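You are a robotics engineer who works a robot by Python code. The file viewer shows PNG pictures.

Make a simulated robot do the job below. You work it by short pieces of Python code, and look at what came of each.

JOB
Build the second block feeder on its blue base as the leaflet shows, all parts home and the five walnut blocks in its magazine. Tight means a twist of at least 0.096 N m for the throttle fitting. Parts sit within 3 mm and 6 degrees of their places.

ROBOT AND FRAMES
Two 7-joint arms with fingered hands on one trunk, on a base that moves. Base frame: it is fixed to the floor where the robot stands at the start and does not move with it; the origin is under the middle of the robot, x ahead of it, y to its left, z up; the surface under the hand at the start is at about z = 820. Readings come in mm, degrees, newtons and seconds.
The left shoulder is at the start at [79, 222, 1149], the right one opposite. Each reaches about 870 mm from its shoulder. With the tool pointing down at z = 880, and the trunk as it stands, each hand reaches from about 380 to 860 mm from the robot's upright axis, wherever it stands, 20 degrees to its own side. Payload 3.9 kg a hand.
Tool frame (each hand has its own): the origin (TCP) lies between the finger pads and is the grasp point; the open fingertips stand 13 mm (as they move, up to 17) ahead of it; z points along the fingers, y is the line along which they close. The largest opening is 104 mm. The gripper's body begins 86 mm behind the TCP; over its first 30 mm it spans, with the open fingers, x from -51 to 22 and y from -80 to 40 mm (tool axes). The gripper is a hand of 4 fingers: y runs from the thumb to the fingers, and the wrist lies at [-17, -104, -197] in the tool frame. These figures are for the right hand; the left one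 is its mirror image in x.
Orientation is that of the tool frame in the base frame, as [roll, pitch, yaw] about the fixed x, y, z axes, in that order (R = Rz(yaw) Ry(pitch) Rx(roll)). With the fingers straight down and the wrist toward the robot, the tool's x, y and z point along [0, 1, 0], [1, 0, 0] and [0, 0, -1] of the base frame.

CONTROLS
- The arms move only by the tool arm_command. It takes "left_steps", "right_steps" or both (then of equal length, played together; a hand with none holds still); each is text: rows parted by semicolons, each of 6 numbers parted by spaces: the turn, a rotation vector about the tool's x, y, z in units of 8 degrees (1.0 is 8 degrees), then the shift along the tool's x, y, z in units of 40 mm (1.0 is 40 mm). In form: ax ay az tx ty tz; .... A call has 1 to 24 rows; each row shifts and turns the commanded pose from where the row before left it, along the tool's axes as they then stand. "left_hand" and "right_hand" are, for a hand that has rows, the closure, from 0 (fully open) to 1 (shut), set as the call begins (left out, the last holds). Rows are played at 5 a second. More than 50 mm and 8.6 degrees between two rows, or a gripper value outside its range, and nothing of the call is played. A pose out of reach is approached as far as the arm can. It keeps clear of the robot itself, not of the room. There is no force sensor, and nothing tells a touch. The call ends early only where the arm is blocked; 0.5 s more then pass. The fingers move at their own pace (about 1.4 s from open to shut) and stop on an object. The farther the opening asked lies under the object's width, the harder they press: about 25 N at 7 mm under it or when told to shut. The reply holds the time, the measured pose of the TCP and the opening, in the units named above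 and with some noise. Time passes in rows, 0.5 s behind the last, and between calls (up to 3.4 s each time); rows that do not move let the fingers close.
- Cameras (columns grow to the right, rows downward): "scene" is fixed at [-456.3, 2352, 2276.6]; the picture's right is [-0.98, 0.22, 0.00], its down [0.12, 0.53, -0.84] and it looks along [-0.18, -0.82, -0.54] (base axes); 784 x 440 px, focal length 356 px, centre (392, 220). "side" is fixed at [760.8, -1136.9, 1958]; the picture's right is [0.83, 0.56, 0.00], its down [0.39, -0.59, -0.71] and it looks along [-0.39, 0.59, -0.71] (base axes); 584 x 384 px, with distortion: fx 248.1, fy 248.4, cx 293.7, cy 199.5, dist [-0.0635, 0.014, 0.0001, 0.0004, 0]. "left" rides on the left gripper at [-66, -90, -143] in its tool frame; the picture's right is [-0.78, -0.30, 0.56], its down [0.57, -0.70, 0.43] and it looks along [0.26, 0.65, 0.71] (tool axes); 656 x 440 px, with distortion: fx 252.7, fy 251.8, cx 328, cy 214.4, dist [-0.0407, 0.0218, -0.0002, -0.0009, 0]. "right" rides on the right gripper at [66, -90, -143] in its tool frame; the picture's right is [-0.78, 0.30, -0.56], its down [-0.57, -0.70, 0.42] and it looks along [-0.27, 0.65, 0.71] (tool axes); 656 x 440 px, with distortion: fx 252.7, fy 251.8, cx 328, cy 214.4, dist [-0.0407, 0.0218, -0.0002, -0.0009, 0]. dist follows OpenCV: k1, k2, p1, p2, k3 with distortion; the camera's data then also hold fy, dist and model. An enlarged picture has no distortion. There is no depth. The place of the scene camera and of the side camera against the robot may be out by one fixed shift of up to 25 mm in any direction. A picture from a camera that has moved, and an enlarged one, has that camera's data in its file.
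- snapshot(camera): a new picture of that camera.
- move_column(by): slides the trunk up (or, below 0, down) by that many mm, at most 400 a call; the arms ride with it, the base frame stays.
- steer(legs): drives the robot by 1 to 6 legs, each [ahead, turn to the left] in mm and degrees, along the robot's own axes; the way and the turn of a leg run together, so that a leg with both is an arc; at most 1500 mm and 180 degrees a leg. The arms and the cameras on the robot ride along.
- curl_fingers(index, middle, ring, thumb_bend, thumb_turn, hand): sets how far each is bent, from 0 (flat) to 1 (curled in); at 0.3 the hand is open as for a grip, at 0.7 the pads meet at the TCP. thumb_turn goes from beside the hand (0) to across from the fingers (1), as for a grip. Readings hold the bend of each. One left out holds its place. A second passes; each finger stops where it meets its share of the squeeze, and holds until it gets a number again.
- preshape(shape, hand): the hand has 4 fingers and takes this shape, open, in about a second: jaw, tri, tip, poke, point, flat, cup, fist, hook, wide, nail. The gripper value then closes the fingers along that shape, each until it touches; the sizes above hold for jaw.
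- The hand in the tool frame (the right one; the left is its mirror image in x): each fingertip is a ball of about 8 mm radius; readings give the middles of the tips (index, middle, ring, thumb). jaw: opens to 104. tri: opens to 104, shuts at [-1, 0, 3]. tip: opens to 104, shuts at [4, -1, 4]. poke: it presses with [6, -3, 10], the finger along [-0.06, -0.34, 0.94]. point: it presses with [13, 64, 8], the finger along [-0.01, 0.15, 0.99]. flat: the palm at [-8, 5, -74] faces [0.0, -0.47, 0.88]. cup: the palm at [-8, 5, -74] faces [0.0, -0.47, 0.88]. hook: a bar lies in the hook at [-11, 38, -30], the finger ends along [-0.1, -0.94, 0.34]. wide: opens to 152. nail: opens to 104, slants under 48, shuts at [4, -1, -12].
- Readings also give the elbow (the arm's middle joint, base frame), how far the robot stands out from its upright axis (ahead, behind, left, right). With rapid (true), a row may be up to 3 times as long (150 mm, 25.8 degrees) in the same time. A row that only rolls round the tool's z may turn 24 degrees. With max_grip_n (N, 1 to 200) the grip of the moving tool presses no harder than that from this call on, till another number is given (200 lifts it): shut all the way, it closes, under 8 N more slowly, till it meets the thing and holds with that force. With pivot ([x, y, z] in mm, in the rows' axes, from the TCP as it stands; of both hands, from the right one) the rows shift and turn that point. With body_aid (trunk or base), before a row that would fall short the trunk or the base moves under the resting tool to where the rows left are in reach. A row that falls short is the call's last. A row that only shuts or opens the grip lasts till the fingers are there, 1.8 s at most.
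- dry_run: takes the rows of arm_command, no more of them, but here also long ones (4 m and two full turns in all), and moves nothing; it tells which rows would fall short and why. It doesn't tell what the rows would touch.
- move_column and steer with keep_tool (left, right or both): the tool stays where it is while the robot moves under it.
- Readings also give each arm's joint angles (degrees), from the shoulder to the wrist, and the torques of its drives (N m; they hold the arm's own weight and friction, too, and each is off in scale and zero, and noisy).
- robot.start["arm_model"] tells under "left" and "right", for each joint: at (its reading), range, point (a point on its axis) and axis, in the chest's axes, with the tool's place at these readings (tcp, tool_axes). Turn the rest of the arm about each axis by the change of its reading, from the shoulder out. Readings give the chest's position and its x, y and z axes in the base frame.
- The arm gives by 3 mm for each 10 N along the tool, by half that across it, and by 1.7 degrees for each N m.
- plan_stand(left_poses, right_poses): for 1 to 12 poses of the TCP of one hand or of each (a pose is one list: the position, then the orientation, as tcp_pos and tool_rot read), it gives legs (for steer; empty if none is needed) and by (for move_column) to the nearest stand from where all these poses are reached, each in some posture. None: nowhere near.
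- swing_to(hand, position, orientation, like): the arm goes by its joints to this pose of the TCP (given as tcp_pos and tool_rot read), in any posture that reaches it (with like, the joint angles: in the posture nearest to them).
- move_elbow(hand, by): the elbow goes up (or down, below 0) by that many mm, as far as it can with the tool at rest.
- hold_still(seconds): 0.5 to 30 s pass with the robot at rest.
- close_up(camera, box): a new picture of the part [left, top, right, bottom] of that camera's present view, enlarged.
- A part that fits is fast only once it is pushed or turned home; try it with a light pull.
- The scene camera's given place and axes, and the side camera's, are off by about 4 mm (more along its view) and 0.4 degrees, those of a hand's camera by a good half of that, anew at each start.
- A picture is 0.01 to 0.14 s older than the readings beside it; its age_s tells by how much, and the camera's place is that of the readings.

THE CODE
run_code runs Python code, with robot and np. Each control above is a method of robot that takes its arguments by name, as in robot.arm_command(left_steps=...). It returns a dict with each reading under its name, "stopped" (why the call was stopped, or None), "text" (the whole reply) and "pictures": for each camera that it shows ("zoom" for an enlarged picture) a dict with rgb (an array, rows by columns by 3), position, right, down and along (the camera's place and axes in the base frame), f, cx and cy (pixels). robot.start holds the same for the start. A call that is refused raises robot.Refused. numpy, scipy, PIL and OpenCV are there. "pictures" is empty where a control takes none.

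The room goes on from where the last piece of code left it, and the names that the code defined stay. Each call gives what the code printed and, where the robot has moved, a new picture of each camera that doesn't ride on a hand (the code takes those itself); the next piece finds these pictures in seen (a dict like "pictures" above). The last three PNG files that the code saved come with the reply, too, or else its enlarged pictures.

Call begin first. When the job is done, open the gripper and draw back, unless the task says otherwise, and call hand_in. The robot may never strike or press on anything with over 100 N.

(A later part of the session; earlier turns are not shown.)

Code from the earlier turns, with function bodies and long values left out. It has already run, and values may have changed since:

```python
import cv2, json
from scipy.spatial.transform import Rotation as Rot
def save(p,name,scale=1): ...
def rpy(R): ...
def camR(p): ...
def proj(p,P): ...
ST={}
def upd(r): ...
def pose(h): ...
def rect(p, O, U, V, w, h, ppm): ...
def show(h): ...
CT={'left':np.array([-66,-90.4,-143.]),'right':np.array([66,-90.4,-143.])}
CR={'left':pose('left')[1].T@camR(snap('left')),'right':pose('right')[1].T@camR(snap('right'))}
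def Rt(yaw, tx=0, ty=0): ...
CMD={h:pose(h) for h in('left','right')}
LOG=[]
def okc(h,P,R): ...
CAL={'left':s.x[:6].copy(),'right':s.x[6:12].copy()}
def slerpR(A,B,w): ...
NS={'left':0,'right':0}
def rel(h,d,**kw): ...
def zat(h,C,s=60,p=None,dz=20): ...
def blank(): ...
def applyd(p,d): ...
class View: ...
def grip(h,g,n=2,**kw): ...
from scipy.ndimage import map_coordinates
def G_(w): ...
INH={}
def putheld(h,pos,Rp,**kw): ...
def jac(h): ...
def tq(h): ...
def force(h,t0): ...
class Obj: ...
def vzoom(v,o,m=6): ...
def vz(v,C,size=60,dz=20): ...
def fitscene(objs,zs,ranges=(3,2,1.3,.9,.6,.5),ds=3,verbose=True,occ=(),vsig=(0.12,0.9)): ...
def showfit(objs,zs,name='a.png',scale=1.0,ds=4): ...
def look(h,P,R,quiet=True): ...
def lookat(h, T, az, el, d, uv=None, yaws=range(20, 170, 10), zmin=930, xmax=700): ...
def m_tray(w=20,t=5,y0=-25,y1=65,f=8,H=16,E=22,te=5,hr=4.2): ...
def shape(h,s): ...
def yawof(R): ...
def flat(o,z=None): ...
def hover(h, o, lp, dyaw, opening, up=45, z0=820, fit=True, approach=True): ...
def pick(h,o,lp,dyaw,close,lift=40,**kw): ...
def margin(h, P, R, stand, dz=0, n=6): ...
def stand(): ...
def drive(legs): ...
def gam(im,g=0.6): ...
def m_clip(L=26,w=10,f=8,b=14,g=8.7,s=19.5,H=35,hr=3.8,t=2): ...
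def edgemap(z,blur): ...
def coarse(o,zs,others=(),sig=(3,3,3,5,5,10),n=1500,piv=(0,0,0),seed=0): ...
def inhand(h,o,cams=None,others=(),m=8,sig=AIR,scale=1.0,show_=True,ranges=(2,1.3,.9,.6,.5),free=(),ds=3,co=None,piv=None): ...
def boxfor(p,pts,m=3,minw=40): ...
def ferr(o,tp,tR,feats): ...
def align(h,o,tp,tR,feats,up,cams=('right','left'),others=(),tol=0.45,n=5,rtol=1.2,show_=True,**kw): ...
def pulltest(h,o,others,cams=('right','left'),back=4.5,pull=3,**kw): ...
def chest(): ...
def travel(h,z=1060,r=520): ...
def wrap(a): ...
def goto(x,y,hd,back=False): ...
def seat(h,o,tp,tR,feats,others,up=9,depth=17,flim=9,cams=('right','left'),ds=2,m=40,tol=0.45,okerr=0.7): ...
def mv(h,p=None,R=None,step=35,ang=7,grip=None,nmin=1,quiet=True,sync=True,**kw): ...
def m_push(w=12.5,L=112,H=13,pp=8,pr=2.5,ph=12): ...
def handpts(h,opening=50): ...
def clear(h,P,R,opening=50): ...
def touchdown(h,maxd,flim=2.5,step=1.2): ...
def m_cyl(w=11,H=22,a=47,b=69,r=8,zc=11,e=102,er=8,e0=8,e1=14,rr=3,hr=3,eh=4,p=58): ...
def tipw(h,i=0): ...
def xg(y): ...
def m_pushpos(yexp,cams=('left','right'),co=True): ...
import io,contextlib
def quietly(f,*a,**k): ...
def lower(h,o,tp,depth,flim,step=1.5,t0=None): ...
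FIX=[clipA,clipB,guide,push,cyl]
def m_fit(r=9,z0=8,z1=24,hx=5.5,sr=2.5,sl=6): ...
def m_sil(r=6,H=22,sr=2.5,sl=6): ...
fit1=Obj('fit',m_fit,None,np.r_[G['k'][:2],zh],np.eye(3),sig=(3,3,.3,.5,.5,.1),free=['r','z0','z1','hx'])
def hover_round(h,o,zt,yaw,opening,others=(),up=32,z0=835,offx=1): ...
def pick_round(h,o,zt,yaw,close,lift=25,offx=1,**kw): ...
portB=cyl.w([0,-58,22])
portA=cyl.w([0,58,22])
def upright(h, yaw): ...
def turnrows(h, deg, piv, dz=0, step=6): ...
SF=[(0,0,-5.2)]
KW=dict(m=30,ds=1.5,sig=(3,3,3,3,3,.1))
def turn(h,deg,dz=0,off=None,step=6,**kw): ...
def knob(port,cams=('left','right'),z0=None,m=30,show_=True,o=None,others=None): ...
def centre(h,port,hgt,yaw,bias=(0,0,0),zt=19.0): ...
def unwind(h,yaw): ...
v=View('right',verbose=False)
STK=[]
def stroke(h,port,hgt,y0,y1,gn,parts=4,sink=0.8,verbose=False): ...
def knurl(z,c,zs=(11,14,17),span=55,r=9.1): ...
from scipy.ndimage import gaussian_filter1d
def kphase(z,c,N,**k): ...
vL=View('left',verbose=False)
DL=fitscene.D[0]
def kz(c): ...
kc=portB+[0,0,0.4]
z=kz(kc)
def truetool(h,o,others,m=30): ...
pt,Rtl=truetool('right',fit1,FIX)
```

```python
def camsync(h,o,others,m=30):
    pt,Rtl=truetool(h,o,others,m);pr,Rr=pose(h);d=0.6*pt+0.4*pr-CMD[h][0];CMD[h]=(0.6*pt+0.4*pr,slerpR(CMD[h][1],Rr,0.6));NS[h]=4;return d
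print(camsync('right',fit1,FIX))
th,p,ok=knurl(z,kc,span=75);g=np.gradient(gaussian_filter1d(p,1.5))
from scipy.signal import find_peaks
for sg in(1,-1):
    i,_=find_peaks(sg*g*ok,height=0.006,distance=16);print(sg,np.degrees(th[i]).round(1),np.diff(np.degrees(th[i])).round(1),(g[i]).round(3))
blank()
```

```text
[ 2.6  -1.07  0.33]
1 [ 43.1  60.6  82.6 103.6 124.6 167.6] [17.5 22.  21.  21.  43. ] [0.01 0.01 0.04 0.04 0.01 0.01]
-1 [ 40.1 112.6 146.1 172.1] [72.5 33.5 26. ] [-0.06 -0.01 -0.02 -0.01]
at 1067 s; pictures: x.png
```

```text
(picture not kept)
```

```python
def wrench(J,dt):
    w=1/np.array([.3,.3,.2,.2,.05,.05,.015]);A=np.vstack([J*w[:,None],np.diag([1/8,1/8,1/8,1/.04,1/.04,1/1.0])]);return np.linalg.lstsq(A,np.r_[dt*w,np.zeros(6)],rcond=None)[0]
def tqm(h,n=3):
    T=[tq(h)]
    for i in range(n-1): upd(robot.hold_still(seconds=0.5));T.append(tq(h))
    return np.mean(T,0)
FS=[]
def fine(h,port,y0,y1,gn,step=10,obs='left',base=None,stoplag=None,o=None,release=True):
    o=o or fit1;hgt=max(0,o.pos[2]-port[2]);kc=port+[0,0,hgt]
    unwind(h,y0);mv(h,*centre(h,port,hgt,y0),step=3,sync=False)
    pt,Rtl=truetool(h,o,FIX);want=centre(h,port,hgt,y0)[0];d=(want-pt)*[1,1,0.5];rel(h,d*0.8,sync=False)
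    v=View(obs,verbose=False);quietly(fitscene,[o]+FIX,[vzoom(v,o,30)],ds=1.5,ranges=(1,.7,.5));D=fitscene.D[0]
    def ph(): return kphase(applyd(zat(obs,kc+[0,0,12],26,None,26),D),kc,16)
    pa=ph()[0];grip(h,1.0,2,max_grip_n=gn);p0=ph()[0];print('grip turned knob %.1f'%((p0-pa+11.25)%22.5-11.25),'w',ST[h+'_grip_width'],'centring',d.round(1))
    rec=[];cum=0;last=-step
    for i in range(int(round(abs(y1-y0)/step))):
        e,er=turn(h,-step,step=5);t=tqm(h);p1,amp,n=ph();dd=(p1-p0-last*.7+11.25)%22.5-11.25+last*.7;cum+=dd;p0=p1;last=dd
        W=wrench(jac(h),t-base[i][1]) if base is not None and i<len(base) else np.zeros(6)
        rec.append((cum,t,W,dd));print('  hand %d knob %.1f (%.1f; amp %.3f n %d) t7 %.2f'%(-step*(i+1),cum,dd,amp,n,t[6]),'F',W[:3].round(1),'Mz %.3f'%W[5],'tips',np.round(np.array(ST[h+'_fingertips'])[[0,1,3],:2]).astype(int).tolist())
        if stoplag and len(rec)>=3 and all(r[3]>-step*0.3 for r in rec[-stoplag:]): break
    FS.append(rec)
    if release: grip(h,G_(38),2)
    return rec
r1=fine('right',portB,125,45,12,stoplag=3)
r2=fine('right',portB,125,45,12,stoplag=3,base=r1)
unwind('right',110);knob(portB,show_=False);blank()
```

```text
grip turned knob -2.2 w 9.0 centring [ 0.  -1.   0.1]
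  hand -10 knob 2.8 (2.8; amp 0.056 n 61) t7 0.03 F [0. 0. 0.] Mz 0.000 tips [[7, 9], [-11, 12], [-2, -16]]
  hand -20 knob 14.2 (11.4; amp 0.026 n 74) t7 0.06 F [0. 0. 0.] Mz 0.000 tips [[7, 9], [-11, 12], [-2, -15]]
  hand -30 knob 13.2 (-1.1; amp 0.037 n 59) t7 -0.03 F [0. 0. 0.] Mz 0.000 tips [[8, 9], [-11, 13], [3, -16]]
grip turned knob -1.3 w 11.1 centring [ 0.  -0.8 -0. ]
  hand -10 knob 3.3 (3.3; amp 0.049 n 58) t7 -0.04 F [-1.3 -2.4 -2.1] Mz -0.064 tips [[8, 11], [-11, 11], [-1, -15]]
  hand -20 knob 6.9 (3.6; amp 0.003 n 70) t7 0.04 F [-0.4 -1.  -0.7] Mz -0.039 tips [[8, 9], [-11, 11], [-2, -16]]
  hand -30 knob 5.1 (-1.8; amp 0.032 n 70) t7 -0.04 F [-0.2 -0.7 -0.9] Mz -0.034 tips [[8, 9], [-11, 12], [1, -15]]
knob [0.05 0.05 0.41] [ 0.11 -0.05]
at 1090 s; pictures: scene, side, x.png
```

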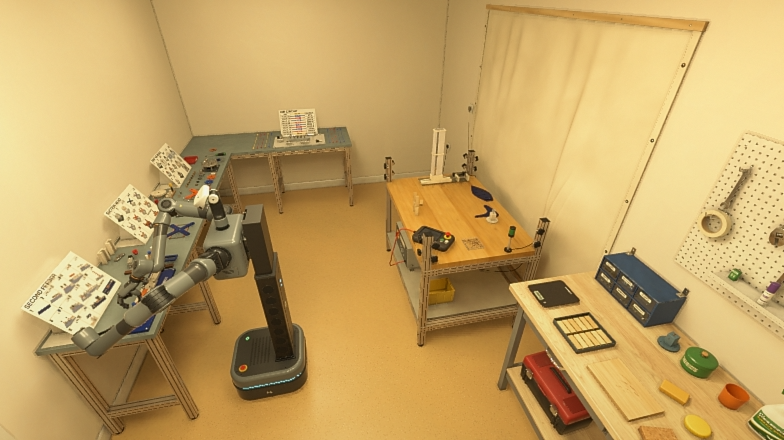

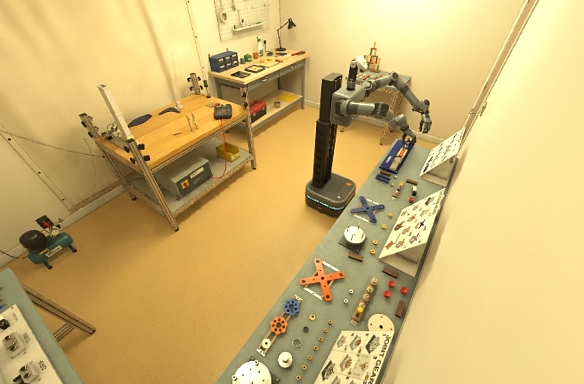

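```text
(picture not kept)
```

```python
def fine2(h,port,y0,y1,gn,step=10,obs='left',o=None,release=True,base=None):
    o=o or fit1;hgt=max(0,o.pos[2]-port[2]);kc=port+[0,0,hgt]
    unwind(h,y0);mv(h,*centre(h,port,hgt,y0),step=3,sync=False)
    pt,Rtl=truetool(h,o,FIX);want=centre(h,port,hgt,y0)[0];d=(want-pt)*[1,1,0.5];rel(h,d*0.8,sync=False)
    v=View(obs,verbose=False);quietly(fitscene,[o]+FIX,[vzoom(v,o,30)],ds=1.5,ranges=(1,.7,.5));D=fitscene.D[0]
    def unwrap():
        z=applyd(zat(obs,kc+[0,0,12],26,None,26),D);a0=np.arctan2(*(z['position']-kc)[[1,0]]);th=a0+np.radians(np.arange(-70,70,0.2));rows=[]
        for r,hs in((9.1,np.arange(19,13,-.25)),(5.3,np.arange(4.5,0,-.25))):
            for h_ in hs:
                uv=proj(z,kc+np.c_[r*np.cos(th),r*np.sin(th),np.full(len(th),h_)]).astype(np.float32)
                rows.append(cv2.remap(z['rgb'],uv[None,:,0].copy(),uv[None,:,1].copy(),cv2.INTER_LINEAR)[0])
        return np.vstack([gam(np.array(rows),0.6),np.zeros((3,len(th),3),np.uint8)])
    S=[unwrap()];grip(h,1.0,2,max_grip_n=gn);S.append(unwrap());rec=[]
    for i in range(int(round(abs(y1-y0)/step))):
        e,er=turn(h,-step,step=5);t=tqm(h);S.append(unwrap());W=wrench(jac(h),t-base[i][0]) if base is not None and i<len(base) else np.zeros(6);rec.append((t,W))
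        print('  hand %d t7 %.2f'%(-step*(i+1),t[6]),'F',W[:3].round(1),'Mz %.3f'%W[5],'tips',np.round(np.array(ST[h+'_fingertips'])[[0,1,3],:2]).astype(int).tolist(),'w',ST[h+'_grip_width'])
    if release: grip(h,G_(38),2);S.append(unwrap())
    im=np.vstack(S)
    for u in range(0,700,50): cv2.line(im,(u,0),(u,5),(255,255,0),1)
    return rec,im
r1,im1=fine2('right',portB,120,50,12)
r2,im2=fine2('right',portB,120,50,12,base=r1)
save(np.hstack([im1,im2]),'a.png')
```

```text
hand -10 t7 -0.02 F [0. 0. 0.] Mz 0.000 tips [[8, 11], [-10, 12], [-1, -17]] w 11.4
  hand -20 t7 -0.01 F [0. 0. 0.] Mz 0.000 tips [[9, 10], [-10, 12], [-1, -16]] w 11.1
  hand -30 t7 -0.04 F [0. 0. 0.] Mz 0.000 tips [[7, 8], [-11, 11], [3, -15]] w 9.4
  hand -40 t7 -0.16 F [0. 0. 0.] Mz 0.000 tips [[7, 9], [-12, 12], [1, -15]] w 10.4
  hand -50 t7 -0.11 F [0. 0. 0.] Mz 0.000 tips [[7, 9], [-12, 12], [-1, -16]] w 10.3
  hand -60 t7 -0.14 F [0. 0. 0.] Mz 0.000 tips [[7, 7], [-12, 12], [-1, -16]] w 10.8
  hand -70 t7 -0.09 F [0. 0. 0.] Mz 0.000 tips [[7, 8], [-12, 12], [1, -16]] w 10.9
  hand -10 t7 0.04 F [ 0.9  3.1 -1.3] Mz 0.080 tips [[8, 10], [-11, 10], [-1, -18]] w 8.5
  hand -20 t7 0.06 F [ 1.1  3.4 -3. ] Mz 0.071 tips [[8, 10], [-11, 10], [-1, -17]] w 7.8
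  hand -30 t7 0.04 F [0.9 2.6 0.2] Mz 0.035 tips [[8, 9], [-11, 11], [1, -16]] w 8.5
  hand -40 t7 -0.09 F [1.1 1.5 1.2] Mz 0.018 tips [[8, 8], [-12, 12], [0, -16]] w 9.9
  hand -50 t7 -0.04 F [ 1.5 -0.5  1.6] Mz -0.038 tips [[7, 8], [-12, 12], [-1, -16]] w 9.4
  hand -60 t7 -0.05 F [0.6 1.8 1. ] Mz -0.002 tips [[8, 9], [-12, 12], [-1, -16]] w 8.3
  hand -70 t7 -0.06 F [1.6 1.1 1.1] Mz 0.071 tips [[8, 9], [-10, 11], [0, -16]] w 8.6
at 1128 s; pictures: scene, side, a.png
```

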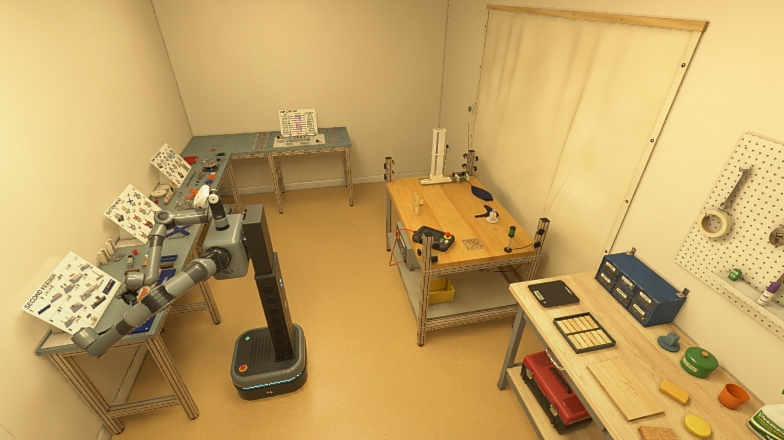

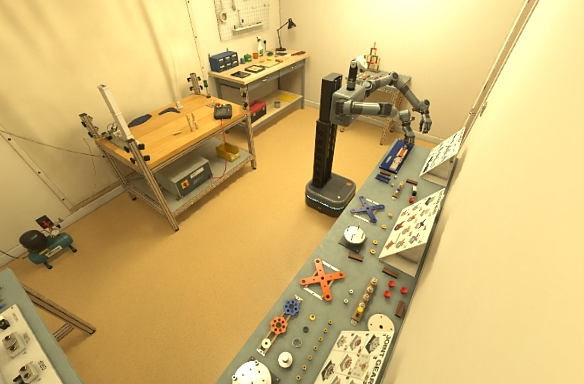

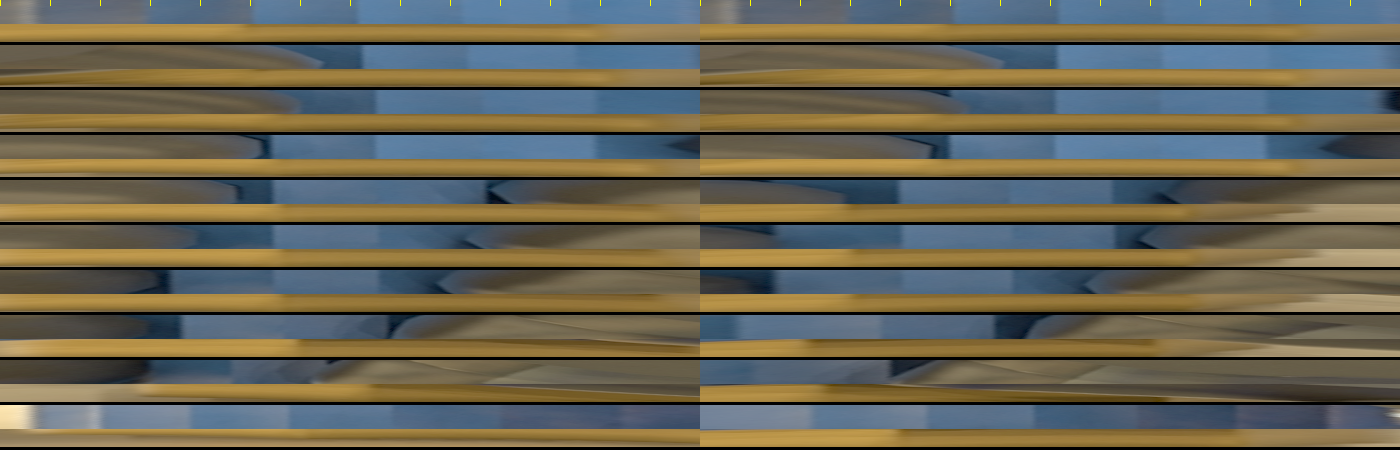

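```python
def twist(h,port,y0,y1,gn,step=8,o=None,closed=True):
    o=o or fit1;hgt=max(0,o.pos[2]-port[2])
    unwind(h,y0+6);turn(h,-6,step=3)
    if closed: grip(h,1.0,2,max_grip_n=gn)
    rec=[]
    for i in range(int(round(abs(y1-y0)/step))):
        e,er=turn(h,-step,step=4);rec.append((tqm(h,4),jac(h),er[2],np.array(ST[h+'_joint angles'])))
    if closed: grip(h,G_(38),2)
    return rec
def twistreport(h,a,b):
    W=np.array([wrench(x[1],x[0]-y[0]) for x,y in zip(a,b)]);print('Mz',W[:,5].round(3).tolist(),'|F|',np.linalg.norm(W[:,:3],axis=1).round(1).tolist(),'dq',max(np.abs(x[3]-y[3]).max() for x,y in zip(a,b)).round(1),'yaw lag',[round(float(x[2]-y[2]),2) for x,y in zip(a,b)])
    return W
b0=twist('right',portB,120,80,12,closed=False)
a1=twist('right',portB,120,80,12)
b1=twist('right',portB,120,80,12,closed=False)
twistreport('right',b0,b1);twistreport('right',a1,b1);twistreport('right',a1,b0)
unwind('right',100);rel('right',[0,0,50])
P=[600,990,850];R=Rt(42,-25,-15)
print(okc('left',P,R),clear('left',P,R),np.round(handpts('left',36)@R.T+P).min(0))
blank()
```

```text
Mz [-0.014, -0.034, -0.021, -0.019, 0.012] |F| [0.2, 0.6, 0.4, 0.4, 0.3] dq 1.0 yaw lag [-0.2, -0.1, 0.1, -0.0, 0.1]
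Mz [-0.106, -0.218, -0.28, -0.243, -0.262] |F| [2.2, 4.0, 5.2, 6.6, 7.3] dq 1.1 yaw lag [-0.1, -0.4, 0.6, -0.2, 0.3]
Mz [-0.092, -0.184, -0.259, -0.224, -0.274] |F| [2.0, 3.7, 5.1, 6.4, 7.0] dq 0.6 yaw lag [0.1, -0.3, 0.5, -0.2, 0.2]
True {'leafL': (122, 0), 'leafS': (862, 4), 'wall': (296, 1)} [419. 950. 822.]
at 1176 s; pictures: scene, side, x.png
```

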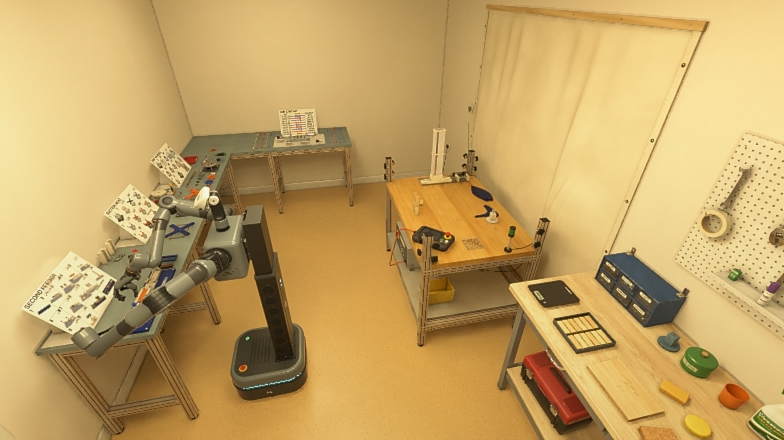

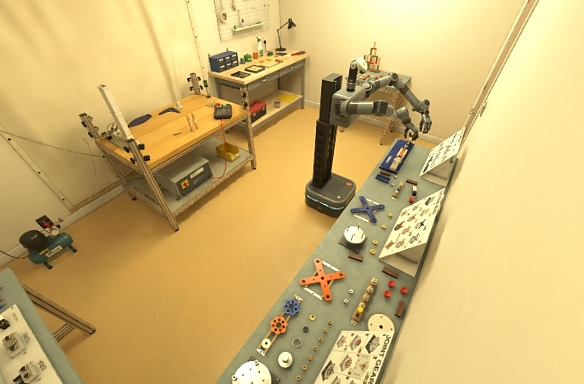

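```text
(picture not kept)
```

```python
mv('left',[610,1020,880],Rt(42,-18,-10));v=look('left',[600,1000,850],R);print(v.p['position'],proj(v.p,portB))
z=vz(v,portB+[0,0,5],30,30)
im=rect(z,portB+[22,0,26],np.array([-1.,0,0]),np.array([0,0,-1.]),44,36,14);save(gam(im,0.7),'a.png')
mv('left',[610,1020,900],Rt(42,-10,-5))
```

```text
[ 460.36 1083.84  940.89] [437.45  95.36]
at 1179 s; pictures: scene, side, a.png
```

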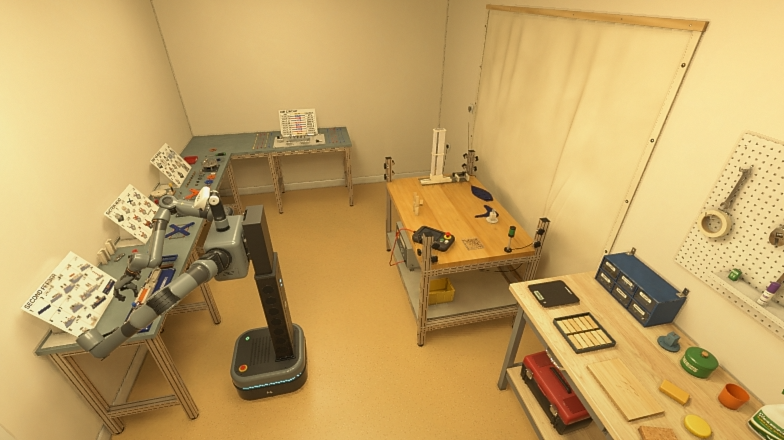

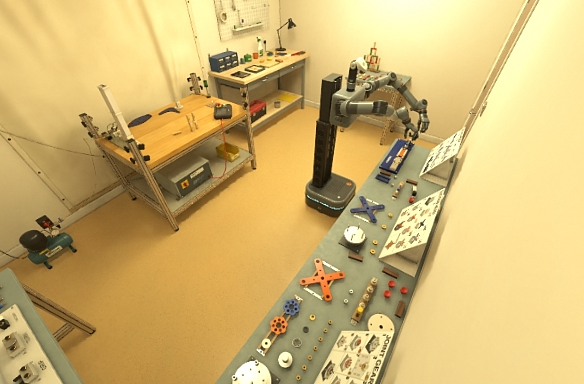

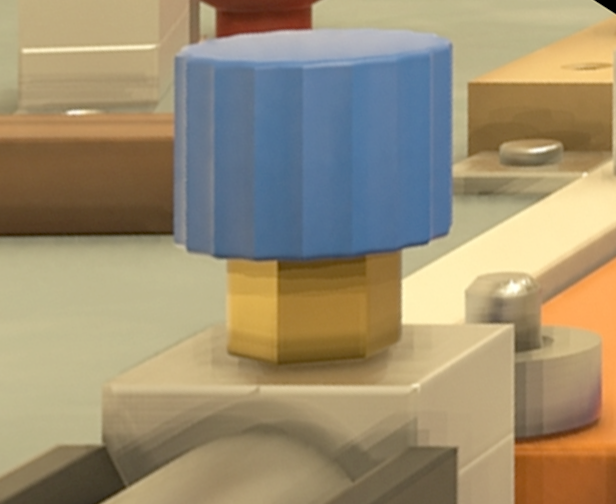

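```python
fitB=Obj('fitB',m_fit,fit1.par,portB+[0,0,.4],np.eye(3),fixed=True);FIX=FIX+[fitB]
grip('right',G_(38),1,max_grip_n=200)
mv('right',[590,640,1000],Rt(100));mv('right',[620,300,1000],Rt(90))
fit1=Obj('fit2',m_fit,fitB.par,[671,237.5,835],np.eye(3))
hover_round('right',fit1,18.3,90,38);print(fit1.pos)
```

```text
coarse [-0.63 -0.77 -0.    0.    0.   -0.  ]
  fit2 [670.75 236.64 834.95] rpy [ 0.01 -0.02 -0.  ] ['65/90'] sd [1.03 1.   0.29 0.27 0.28 0.1 ] 
moved [-0.25 -0.86  0.  ]
[670.75 236.64 835.  ]
at 1186 s; pictures: scene, side, a.png
```

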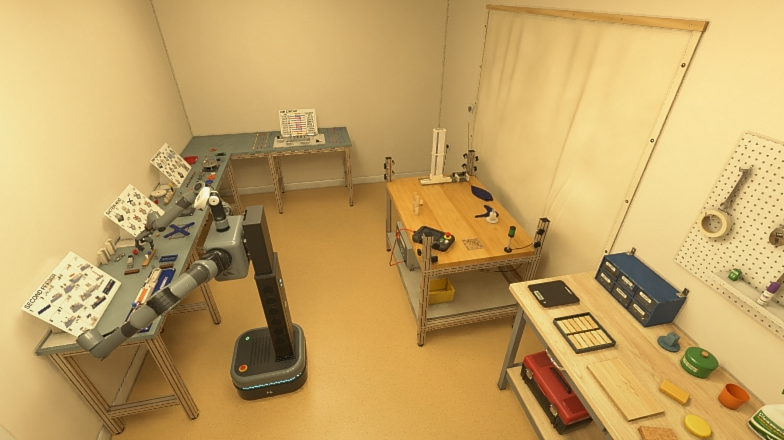

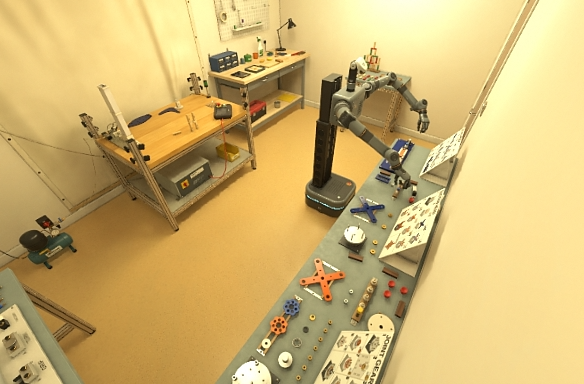

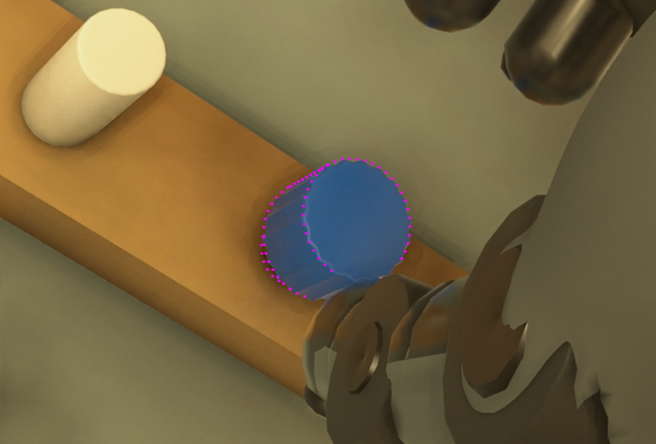

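```python
if pick_round('right',fit1,18.3,90,3,lift=50):
    travel('right');travel('left');goto(17,780,0)
    P=[630,1120,905];R=Rt(42,-10,-5)
    if okc('left',P,R): mv('left',P,R)
    else: print(okc.t[:200])
    fR=upright('right',120)
    putheld('right',portA+[0,0,100],fR);putheld('right',portA+[0,0,20],fR,step=15);show('right')
    inhand('right',fit1,('right','left'),FIX,co=(2,2,2,4,4,.01),**dict(KW,m=40));print(INH['right'][0])
```

```text
right w 10.6 [[7.9, 14.1, 4.0], [-11.4, 14.6, 3.1], [-30.4, -7.0, -61.5], [0.0, -12.1, 3.4]] tq [16.16, 2.82, 8.69, -1.7, -0.79, 0.79, 0.03]
  lift F [-0.6  0.4 -0.8] [-1.13 -0.42 -0.75]
  lift F [-0.5  0.3 -0.7] [-1.43  0.38 -0.45]
  lift F [-0.7  0.4 -0. ] [-1.53 -0.62 -0.45]
  lift F [-0.8  0.4  0.2] [-0.83  0.18  0.05]
right w 11.3 [[7.9, 14.1, 4.0], [-10.9, 12.9, 3.5], [-30.1, -4.3, -63.5], [0.9, -12.2, 1.4]] tq [16.5, 2.11, 9.12, -1.76, -1.08, 0.78, 0.01]
travel NO left left hand would fall short: row 7, 8 (row 7: joint 6, 7 at its end (1 is at the shoulder); short by 11.0 mm and 3.0 degrees; another posture of the arm reaches the last pose; with body_aid the robot looks for a place from which the rows are in reach)
stand [ 19.1 662.2  90.2] chest [18.1, 660.9, 1151.1] 90.4
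stand [ 19.4 780.1  90.5] chest [16.2, 776.8, 1151.8] 90.42
stand [ 16.1 782.1  -1.2] chest [18.5, 779.6, 1151.3] -0.96
right [570.9, 875.3, 912.0] [180.0, 0.2, 120.2] w 9.2 q [99.9, 38.0, -103.4, 107.8, 54.5, -45.5, 80.4] t 1215.8
  coarse [ 2.16  1.84  1.39 -0.15  0.62 -0.  ]
  fit2 [574.29 874.7  895.3 ] rpy [-1.28  0.81 30.  ] ['26/33', '60/67'] sd [0.1  0.22 0.12 0.46 0.35 0.1 ] 
  clipA (fixed) ['130/144', '206/252']
  clipB (fixed) ['177/196']
  guide (fixed) ['151/184']
  push (fixed) ['15/55']
  cyl (fixed) ['108/116', '222/243']
  fitB (fixed) []
[-1.55  3.4  16.88]
at 1216 s; pictures: scene, side, a.png
```

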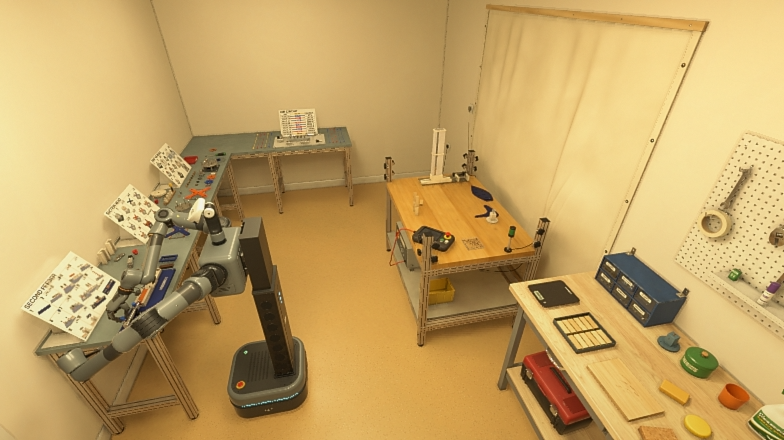

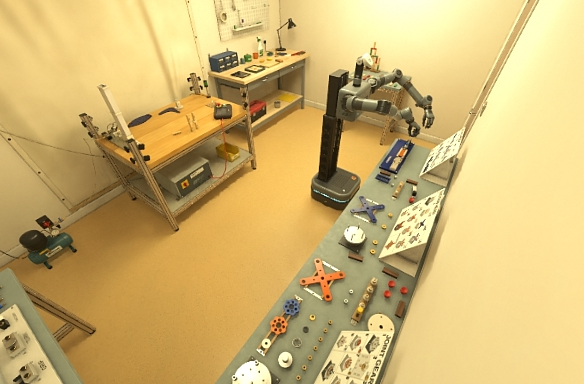

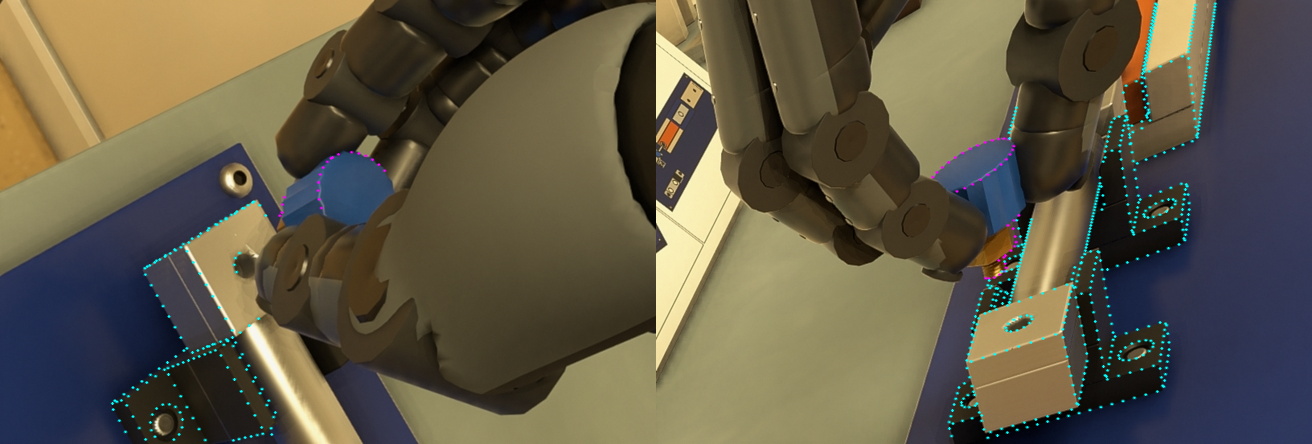

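```python
def tipcentre(h):
    T=np.array(ST[h+'_fingertips'])[[0,1,3],:2];A=2*(T[1:]-T[0]);b=(T[1:]**2).sum(1)-(T[0]**2).sum();return np.r_[np.linalg.solve(A,b),0]
KW2=dict(KW,m=40)
fR=upright('right',120)
e=align('right',fit1,portA,fR,SF,7.5,others=FIX,tol=0.3,rtol=1.5,show_=False,**KW2)
if e<0.5:
    t0=lower('right',fit1,portA,10,3.5,step=0.9)
    inhand('right',fit1,('right','left'),FIX,co=(.5,.5,2.5,2,2,.01),show_=False,**KW2);print(fit1.pos-portA,tipcentre('right'))
    if fit1.pos[2]-portA[2]<4.3:
        rel('right',[0,0,0.5],sync=False)
        for d in(-30,-30,-25): e,er=turn('right',d,-0.07,off=tipcentre('right'));print(e,er,tq('right')[6])
        knob(portA,m=40);show('right')
```

```text
align 0 [[1.28, 0.33, 7.88]] rot [0.52 0.17 0.  ] ['22/32', '63/73']
 align 1 [[0.54, 0.6, 7.63]] rot [ 1.08 -0.09  0.  ] ['30/43', '62/74']
 align 2 [[-1.0, -0.59, 7.11]] rot [0.43 0.23 0.  ] ['19/27', '65/71']
 align 3 [[-0.14, -0.76, 7.63]] rot [0.24 0.41 0.  ] ['30/36', '60/76']
 align 4 [[0.49, 0.37, 8.08]] rot [0.37 0.13 0.  ] ['32/41', '56/72']
at 1219 s; pictures: scene, side, 2373_zoom.png, 2374_zoom.png, 2375_zoom.png
```

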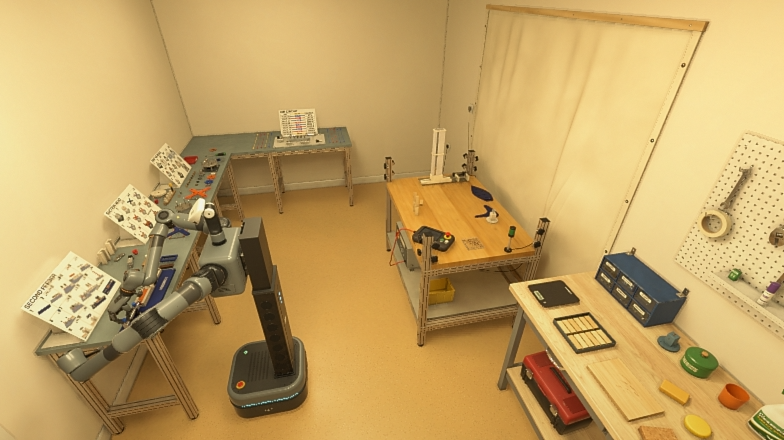

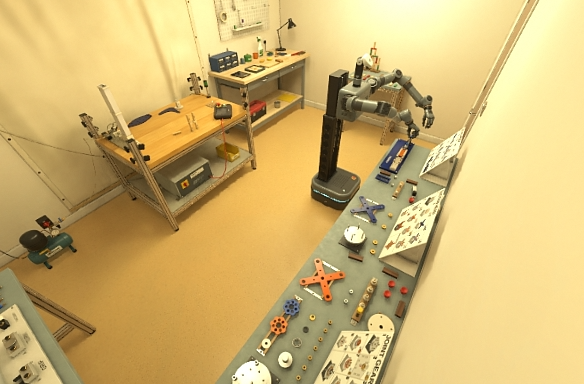

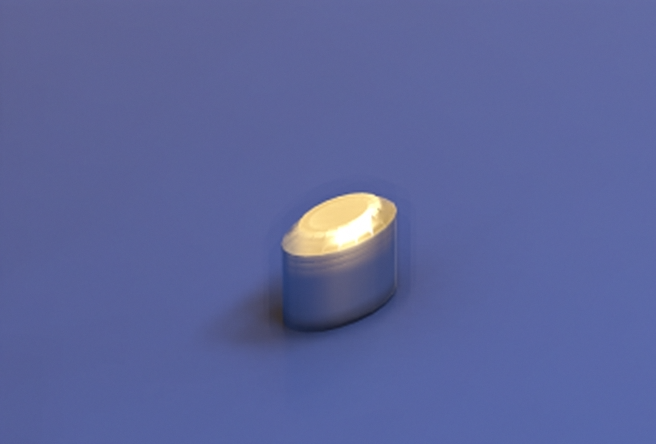

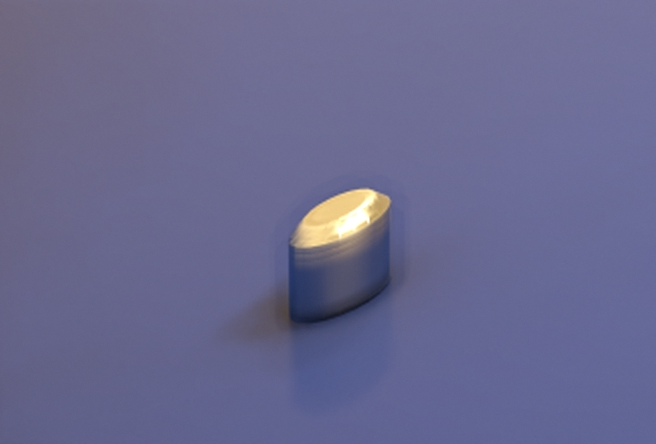

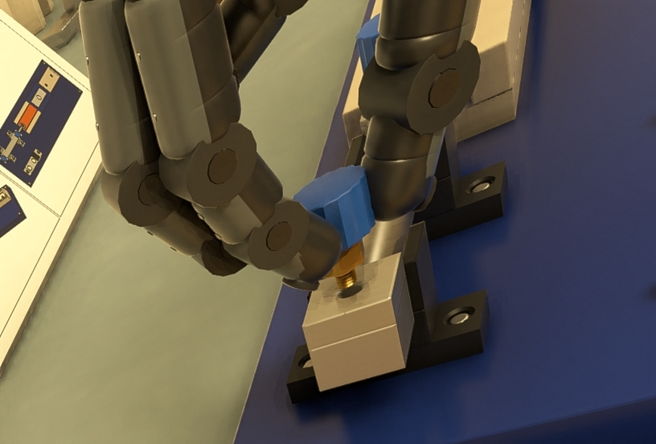

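```python
def align(h,o,tp,tR,feats,up,cams=('right','left'),others=(),tol=0.45,n=6,rtol=1.2,show_=True,first=True,**kw):
    for i in range(n):
        if first: putheld(h,tp+[0,0,up],tR,step=6,ang=3,sync=False)
        else:
            er=Rot.from_matrix(tR@o.R.T).as_rotvec();c=np.mean([o.w(f) for f in feats],0);ct=np.mean([tp+tR@np.array(f,float) for f in feats],0)+[0,0,up]
            a=np.degrees(er);a=np.where(np.abs(a)>[0.8,0.8,0.25],a*0.55,0);dR=Rot.from_rotvec(np.radians(a)).as_matrix()
            d=ct-c;d=np.sign(d)*np.maximum(np.abs(d)*0.4,np.abs(d)-0.6);d[2]*=0.6;putheld(h,c+d+dR@(o.pos-c),dR@o.R,step=4,sync=False)
        first=False
        b=io.StringIO()
        with contextlib.redirect_stdout(b): inhand(h,o,cams,others,show_=False,**kw)
        e=ferr(o,tp,tR,feats);er=np.degrees(Rot.from_matrix(o.R@tR.T).as_rotvec());ln=b.getvalue()
        print(' align',i,np.round(e,2).tolist(),'rot',er,ln[ln.find("['"):ln.find("']")+2])
        if np.linalg.norm(e[:,:2],axis=1).max()<tol and np.abs(er).max()<rtol: break
    if show_: showfit([o]+list(others),inhand.zs,ds=3)
    else: blank()
    return np.linalg.norm(e[:,:2],axis=1).max()
e=align('right',fit1,portA,fR,SF,7.5,others=FIX,tol=0.35,rtol=1.5,show_=False,first=False,**KW2)
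if e<0.6:
    t0=lower('right',fit1,portA,10,3.5,step=0.9)
    inhand('right',fit1,('right','left'),FIX,co=(.5,.5,2.5,2,2,.01),show_=False,**KW2);print(fit1.pos-portA,tipcentre('right'))
    if fit1.pos[2]-portA[2]<4.3:
        rel('right',[0,0,0.5],sync=False)
        for d in(-30,-30,-25): e,er=turn('right',d,-0.07,off=tipcentre('right'));print(e,er,tq('right')[6])
        knob(portA,m=40);show('right')
```

```text
align 0 [[0.26, 0.7, 7.71]] rot [0.38 0.33 0.  ] ['25/35', '63/75']
 align 1 [[-0.06, 0.79, 7.53]] rot [0.2  0.23 0.  ] ['28/36', '67/74']
 align 2 [[-0.06, 0.38, 7.47]] rot [0.24 0.3  0.  ] ['31/42', '66/76']
 align 3 [[-0.2, -0.03, 7.27]] rot [0.15 0.31 0.  ] ['37/43', '64/74']
height,lag,Fz: [(6.4, 0.5, 0.0), (5.5, 1.2, -0.0), (4.6, 1.5, -0.1), (3.7, 1.4, -0.1), (2.8, 0.4, 1.8), (1.9, 1.2, 0.7), (1.0, 2.1, -2.6), (0.1, 2.8, -2.5), (-0.8, 3.5, -5.1)] Fxy [0.5 1.1]
  coarse [ 0.41 -0.36  3.78  0.95  0.46  0.  ]
  fit2 [572.27 873.35 877.69] rpy [-0.52  0.22 29.94] ['27/31', '45/54'] sd [0.14 0.23 0.13 0.52 0.47 0.1 ] 
  clipA (fixed) ['128/133', '184/207']
  clipB (fixed) ['110/140']
  guide (fixed) ['96/122']
  push (fixed) []
  cyl (fixed) ['54/59', '99/113']
  fitB (fixed) ['14/28']
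[ 0.15 -0.31  3.49] [-1.14  1.93  0.  ]
[1.17 0.37 3.72] [-0.12 -0.37  0.19] -0.03
[1.13 0.38 2.99] [ 0.15 -0.28  0.09] -0.03
[1.54 2.58 4.36] [ 0.1  -0.26  0.3 ] -0.01
knob [0.05 0.17 3.31] [ 1.06 -0.44]
right [572.2, 877.4, 894.8] [179.4, -0.8, 35.3] w 10.6 q [96.3, 9.8, -94.0, 80.4, 74.4, -98.9, 143.7] t 1230.4
at 1230 s; pictures: scene, side, x.png, a.png
```

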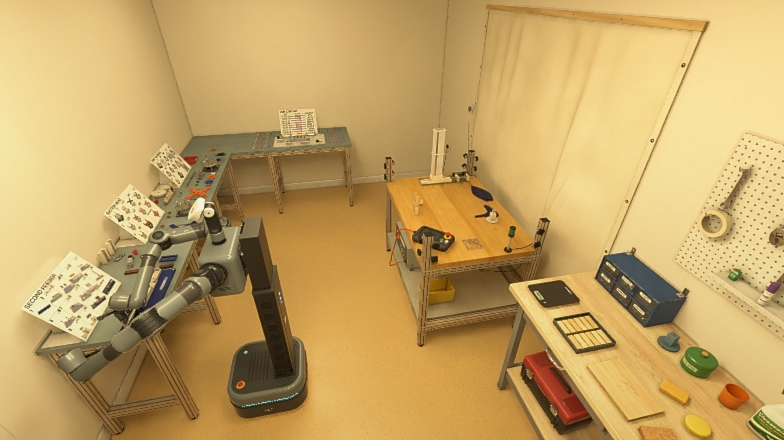

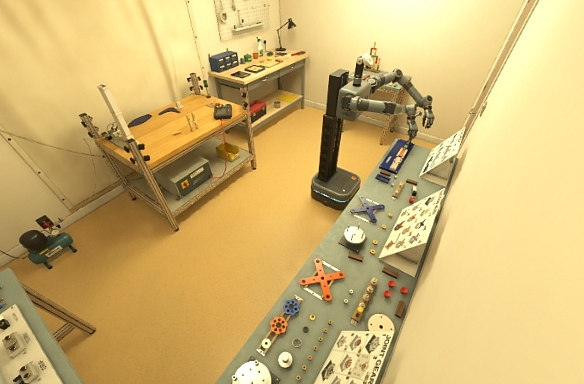

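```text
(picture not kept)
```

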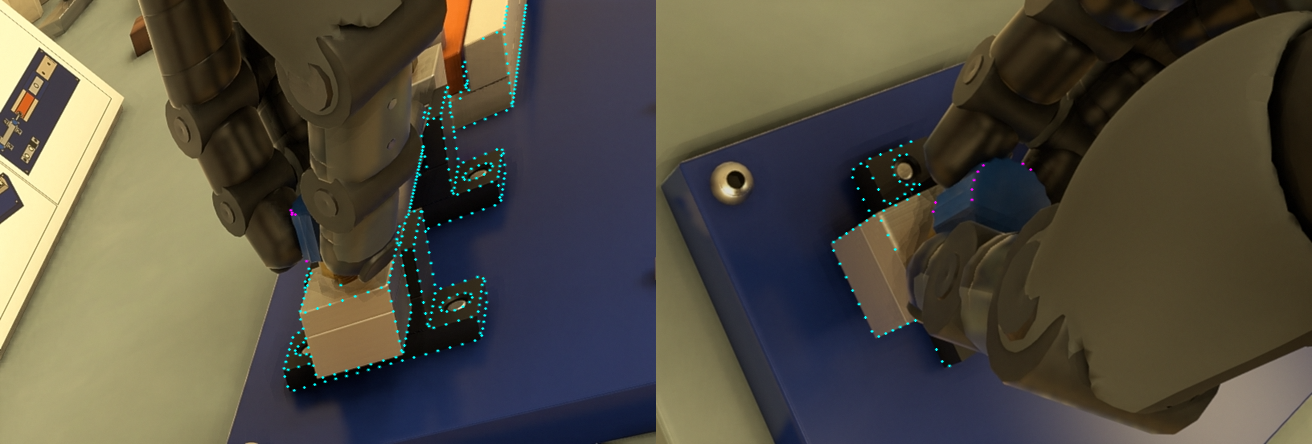

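```python
rel('right',[0,0,3.5],sync=False,step=2);t1=tq('right');rel('right',[0,0,2],sync=False,step=1);print(LOG[-1][1],force('right',t1));knob(portA,m=40,show_=False)
caught=fit1.pos[2]-portA[2]<3.9
rel('right',[0,0,-2.5],sync=False)
def stroke(h,port,y0,y1,gn,parts=4):
    hgt=max(0.3,fit1.pos[2]-port[2])
    unwind(h,y0);camsync(h,fit1,FIX,40);mv(h,*centre(h,port,hgt,y0,zt=18.6),step=3,sync=False)
    grip(h,1.0,2,max_grip_n=gn);off=0.5*(tipcentre(h)+[-1,-.8,0]);T=[tq(h)[6]]
    for i in range(parts):
        d=(y1-y0)/parts;e,er=turn(h,d,0.8*d/360,off=off);T.append(tq(h)[6])
    grip(h,G_(38),2);print('t7',np.round(T,2).tolist(),'e',np.round(e,1),'off',off[:2].round(1),end=' ')
if caught:
    grip('right',G_(38),2)
    for k in range(10):
        h0=fit1.pos[2];stroke('right',portA,180,38,10);unwind('right',110);knob(portA,m=40,show_=False)
        if fit1.pos[2]-portA[2]<0.62 or (k>0 and h0-fit1.pos[2]<0.08): break
showfit([fit1],knob.z[:1],ds=3)
```

```text
[ 1.44  1.98 -1.84] [-0.39 -0.24  4.55]
knob [-0.04  0.18  3.5 ] [0.03 0.31]
t7 [-0.05, -0.04, -0.05, -0.11, -0.01] e [0.8 0.4 0.7] off [-1.1 -1.1] knob [-0.09 -0.01  3.13] [-0.23 -0.15]
t7 [-0.03, -0.03, -0.05, -0.13, 0.01] e [-0.  -0.1  0.6] off [-1.2 -1.1] knob [-0.02 -0.1   2.83] [-0.55  0.18]
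t7 [-0.05, -0.08, -0.04, -0.04, 0.1] e [0.2 0.9 1.1] off [-0.8 -1.6] knob [ 0.03 -0.11  2.59] [-0.61 -0.04]
t7 [-0.01, -0.01, -0.08, 0.01, 0.07] e [0.2 1.3 0.9] off [-0.7 -1.3] knob [-0.03 -0.12  2.22] [-0.54 -0.01]
t7 [-0.02, 0.02, -0.06, -0.15, -0.06] e [ 0.2 -0.2 -0.2] off [-0.4 -0.9] knob [-0.07 -0.19  1.9 ] [-0.52  0.24]
t7 [0.04, 0.01, -0.02, -0.02, -0.06] e [-0.3  0.9  0.2] off [-1. -1.] knob [-0.   -0.08  1.57] [-0.35 -0.16]
t7 [-0.08, -0.06, 0.0, -0.04, -0.03] e [0.8 0.2 1.7] off [-0.2 -2.3] knob [-0.01 -0.08  1.26] [-0.35 -0.29]
t7 [-0.03, -0.03, 0.0, 0.03, 0.0] e [-0.9 -0.1  1.4] off [-1.1 -1.2] knob [-0.02 -0.23  0.95] [-0.59  0.  ]
t7 [0.02, -0.02, -0.07, -0.06, -0.07] e [-0.1  0.3  1.1] off [-1.2 -1. ] knob [ 0.06 -0.33  0.56] [-0.54 -0.25]
at 1377 s; pictures: scene, side, a.png
```

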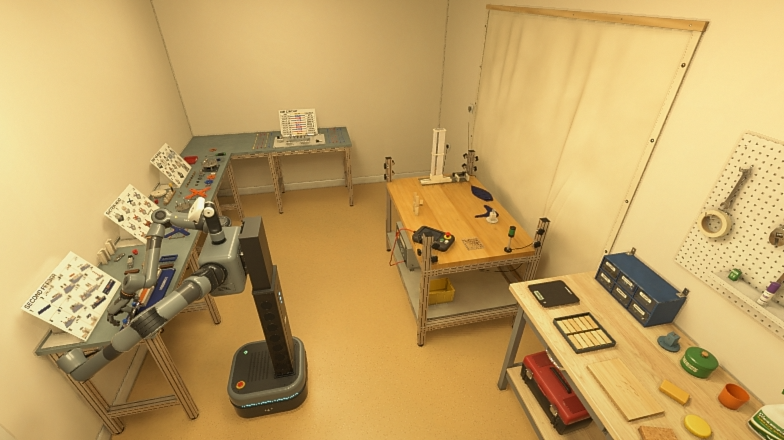

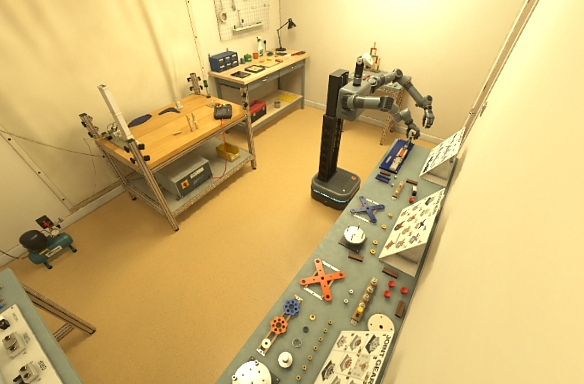

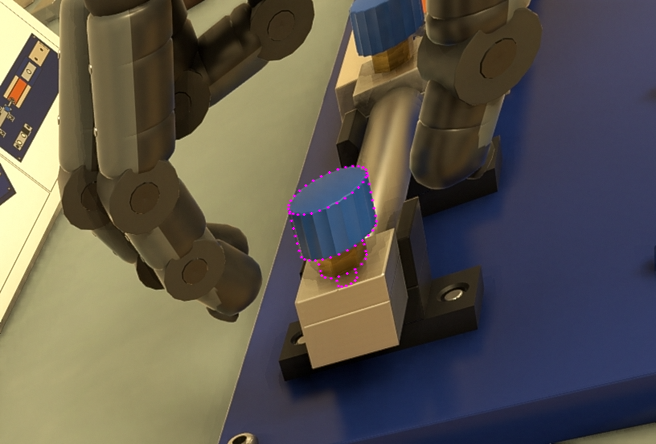

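```python
unwind('right',126);camsync('right',fit1,FIX,40);mv('right',*centre('right',portA,0.4,126,zt=18.6),step=3,sync=False)
b0=twist('right',portA,120,72,10,closed=False)
for k in range(5):
    a1=twist('right',portA,120,72,10);W=twistreport('right',a1,b0)
    if (W[-3:,5]<-0.15).all(): break
unwind('right',110);knob(portA,m=40,show_=False);showfit([fit1],knob.z[:1],ds=3)
```

```text
Mz [-0.042, 0.012, -0.004, 0.02, 0.014, -0.023] |F| [1.9, 2.8, 2.9, 2.7, 3.2, 3.5] dq 1.0 yaw lag [0.3, -0.2, 0.1, -0.2, 0.3, 0.1]
Mz [-0.077, -0.02, 0.004, -0.053, -0.044, -0.173] |F| [2.6, 1.9, 1.8, 3.6, 2.2, 2.8] dq 1.3 yaw lag [0.1, 0.1, -0.2, -0.1, 0.4, 0.3]
Mz [-0.064, -0.108, -0.101, -0.142, -0.064, -0.191] |F| [0.9, 3.8, 1.5, 2.7, 1.5, 3.1] dq 1.7 yaw lag [0.2, -0.1, 0.1, 0.3, 0.7, 0.3]
Mz [-0.05, -0.07, -0.124, -0.22, -0.175, -0.217] |F| [1.3, 0.6, 1.6, 4.8, 4.7, 4.7] dq 1.8 yaw lag [0.0, -0.0, 0.0, 0.2, 0.4, 0.2]
knob [-0.02 -0.24  0.43] [-0.55 -0.25]
at 1475 s; pictures: scene, side, a.png
```

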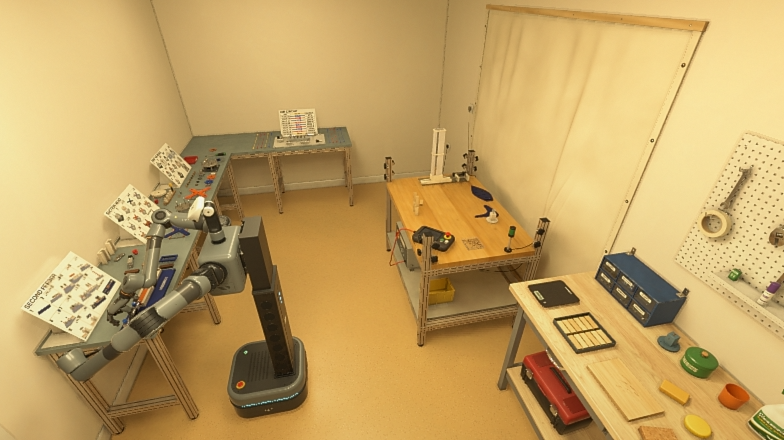

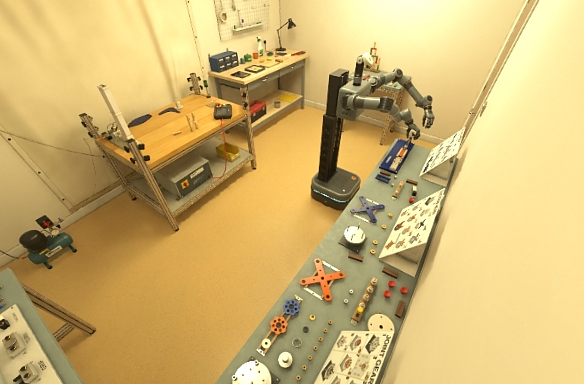

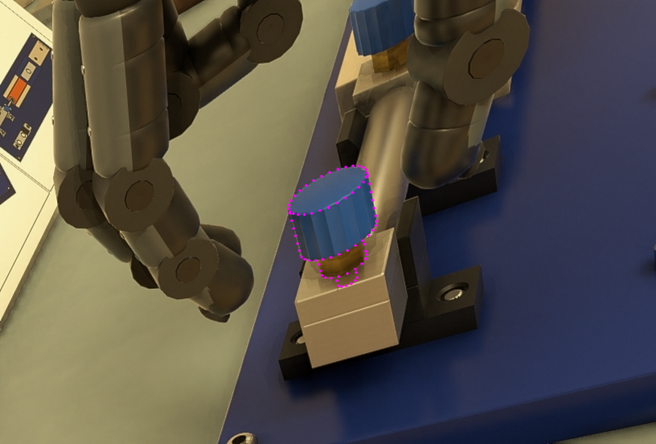

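```python
def hexpic():
    v=View('left',verbose=False);z=quietly(fitscene,[fit1]+FIX,[vzoom(v,fit1,40),vz(v,portA+[0,0,12],26,26)],ds=1.5,ranges=(1,.7,.5))[1]
    return gam(rect(z,portA+[16,0,28],np.array([-1.,0,0]),np.array([0,0,-1.]),32,36,10),0.7)
i1=hexpic();camsync('right',fit1,FIX,40);mv('right',*centre('right',portA,0.4,110,zt=18.6),step=3,sync=False)
b0=twist('right',portA,120,72,12,closed=False);a1=twist('right',portA,120,72,12);W=twistreport('right',a1,b0)
unwind('right',110);i2=hexpic();save(np.hstack([i1,i2]),'a.png')
rel('right',[0,0,60],step=15);grip('right',G_(45),1,max_grip_n=200)
fitA=Obj('fitA',m_fit,fit1.par,portA+[0,0,.4],np.eye(3),fixed=True);FIX=FIX+[fitA]
```

```text
Mz [-0.021, -0.205, -0.203, -0.235, -0.31, -0.341] |F| [2.7, 4.8, 5.3, 6.5, 8.7, 11.5] dq 0.8 yaw lag [0.2, 0.5, 0.1, 0.5, 0.4, 0.2]
at 1516 s; pictures: scene, side, a.png
```

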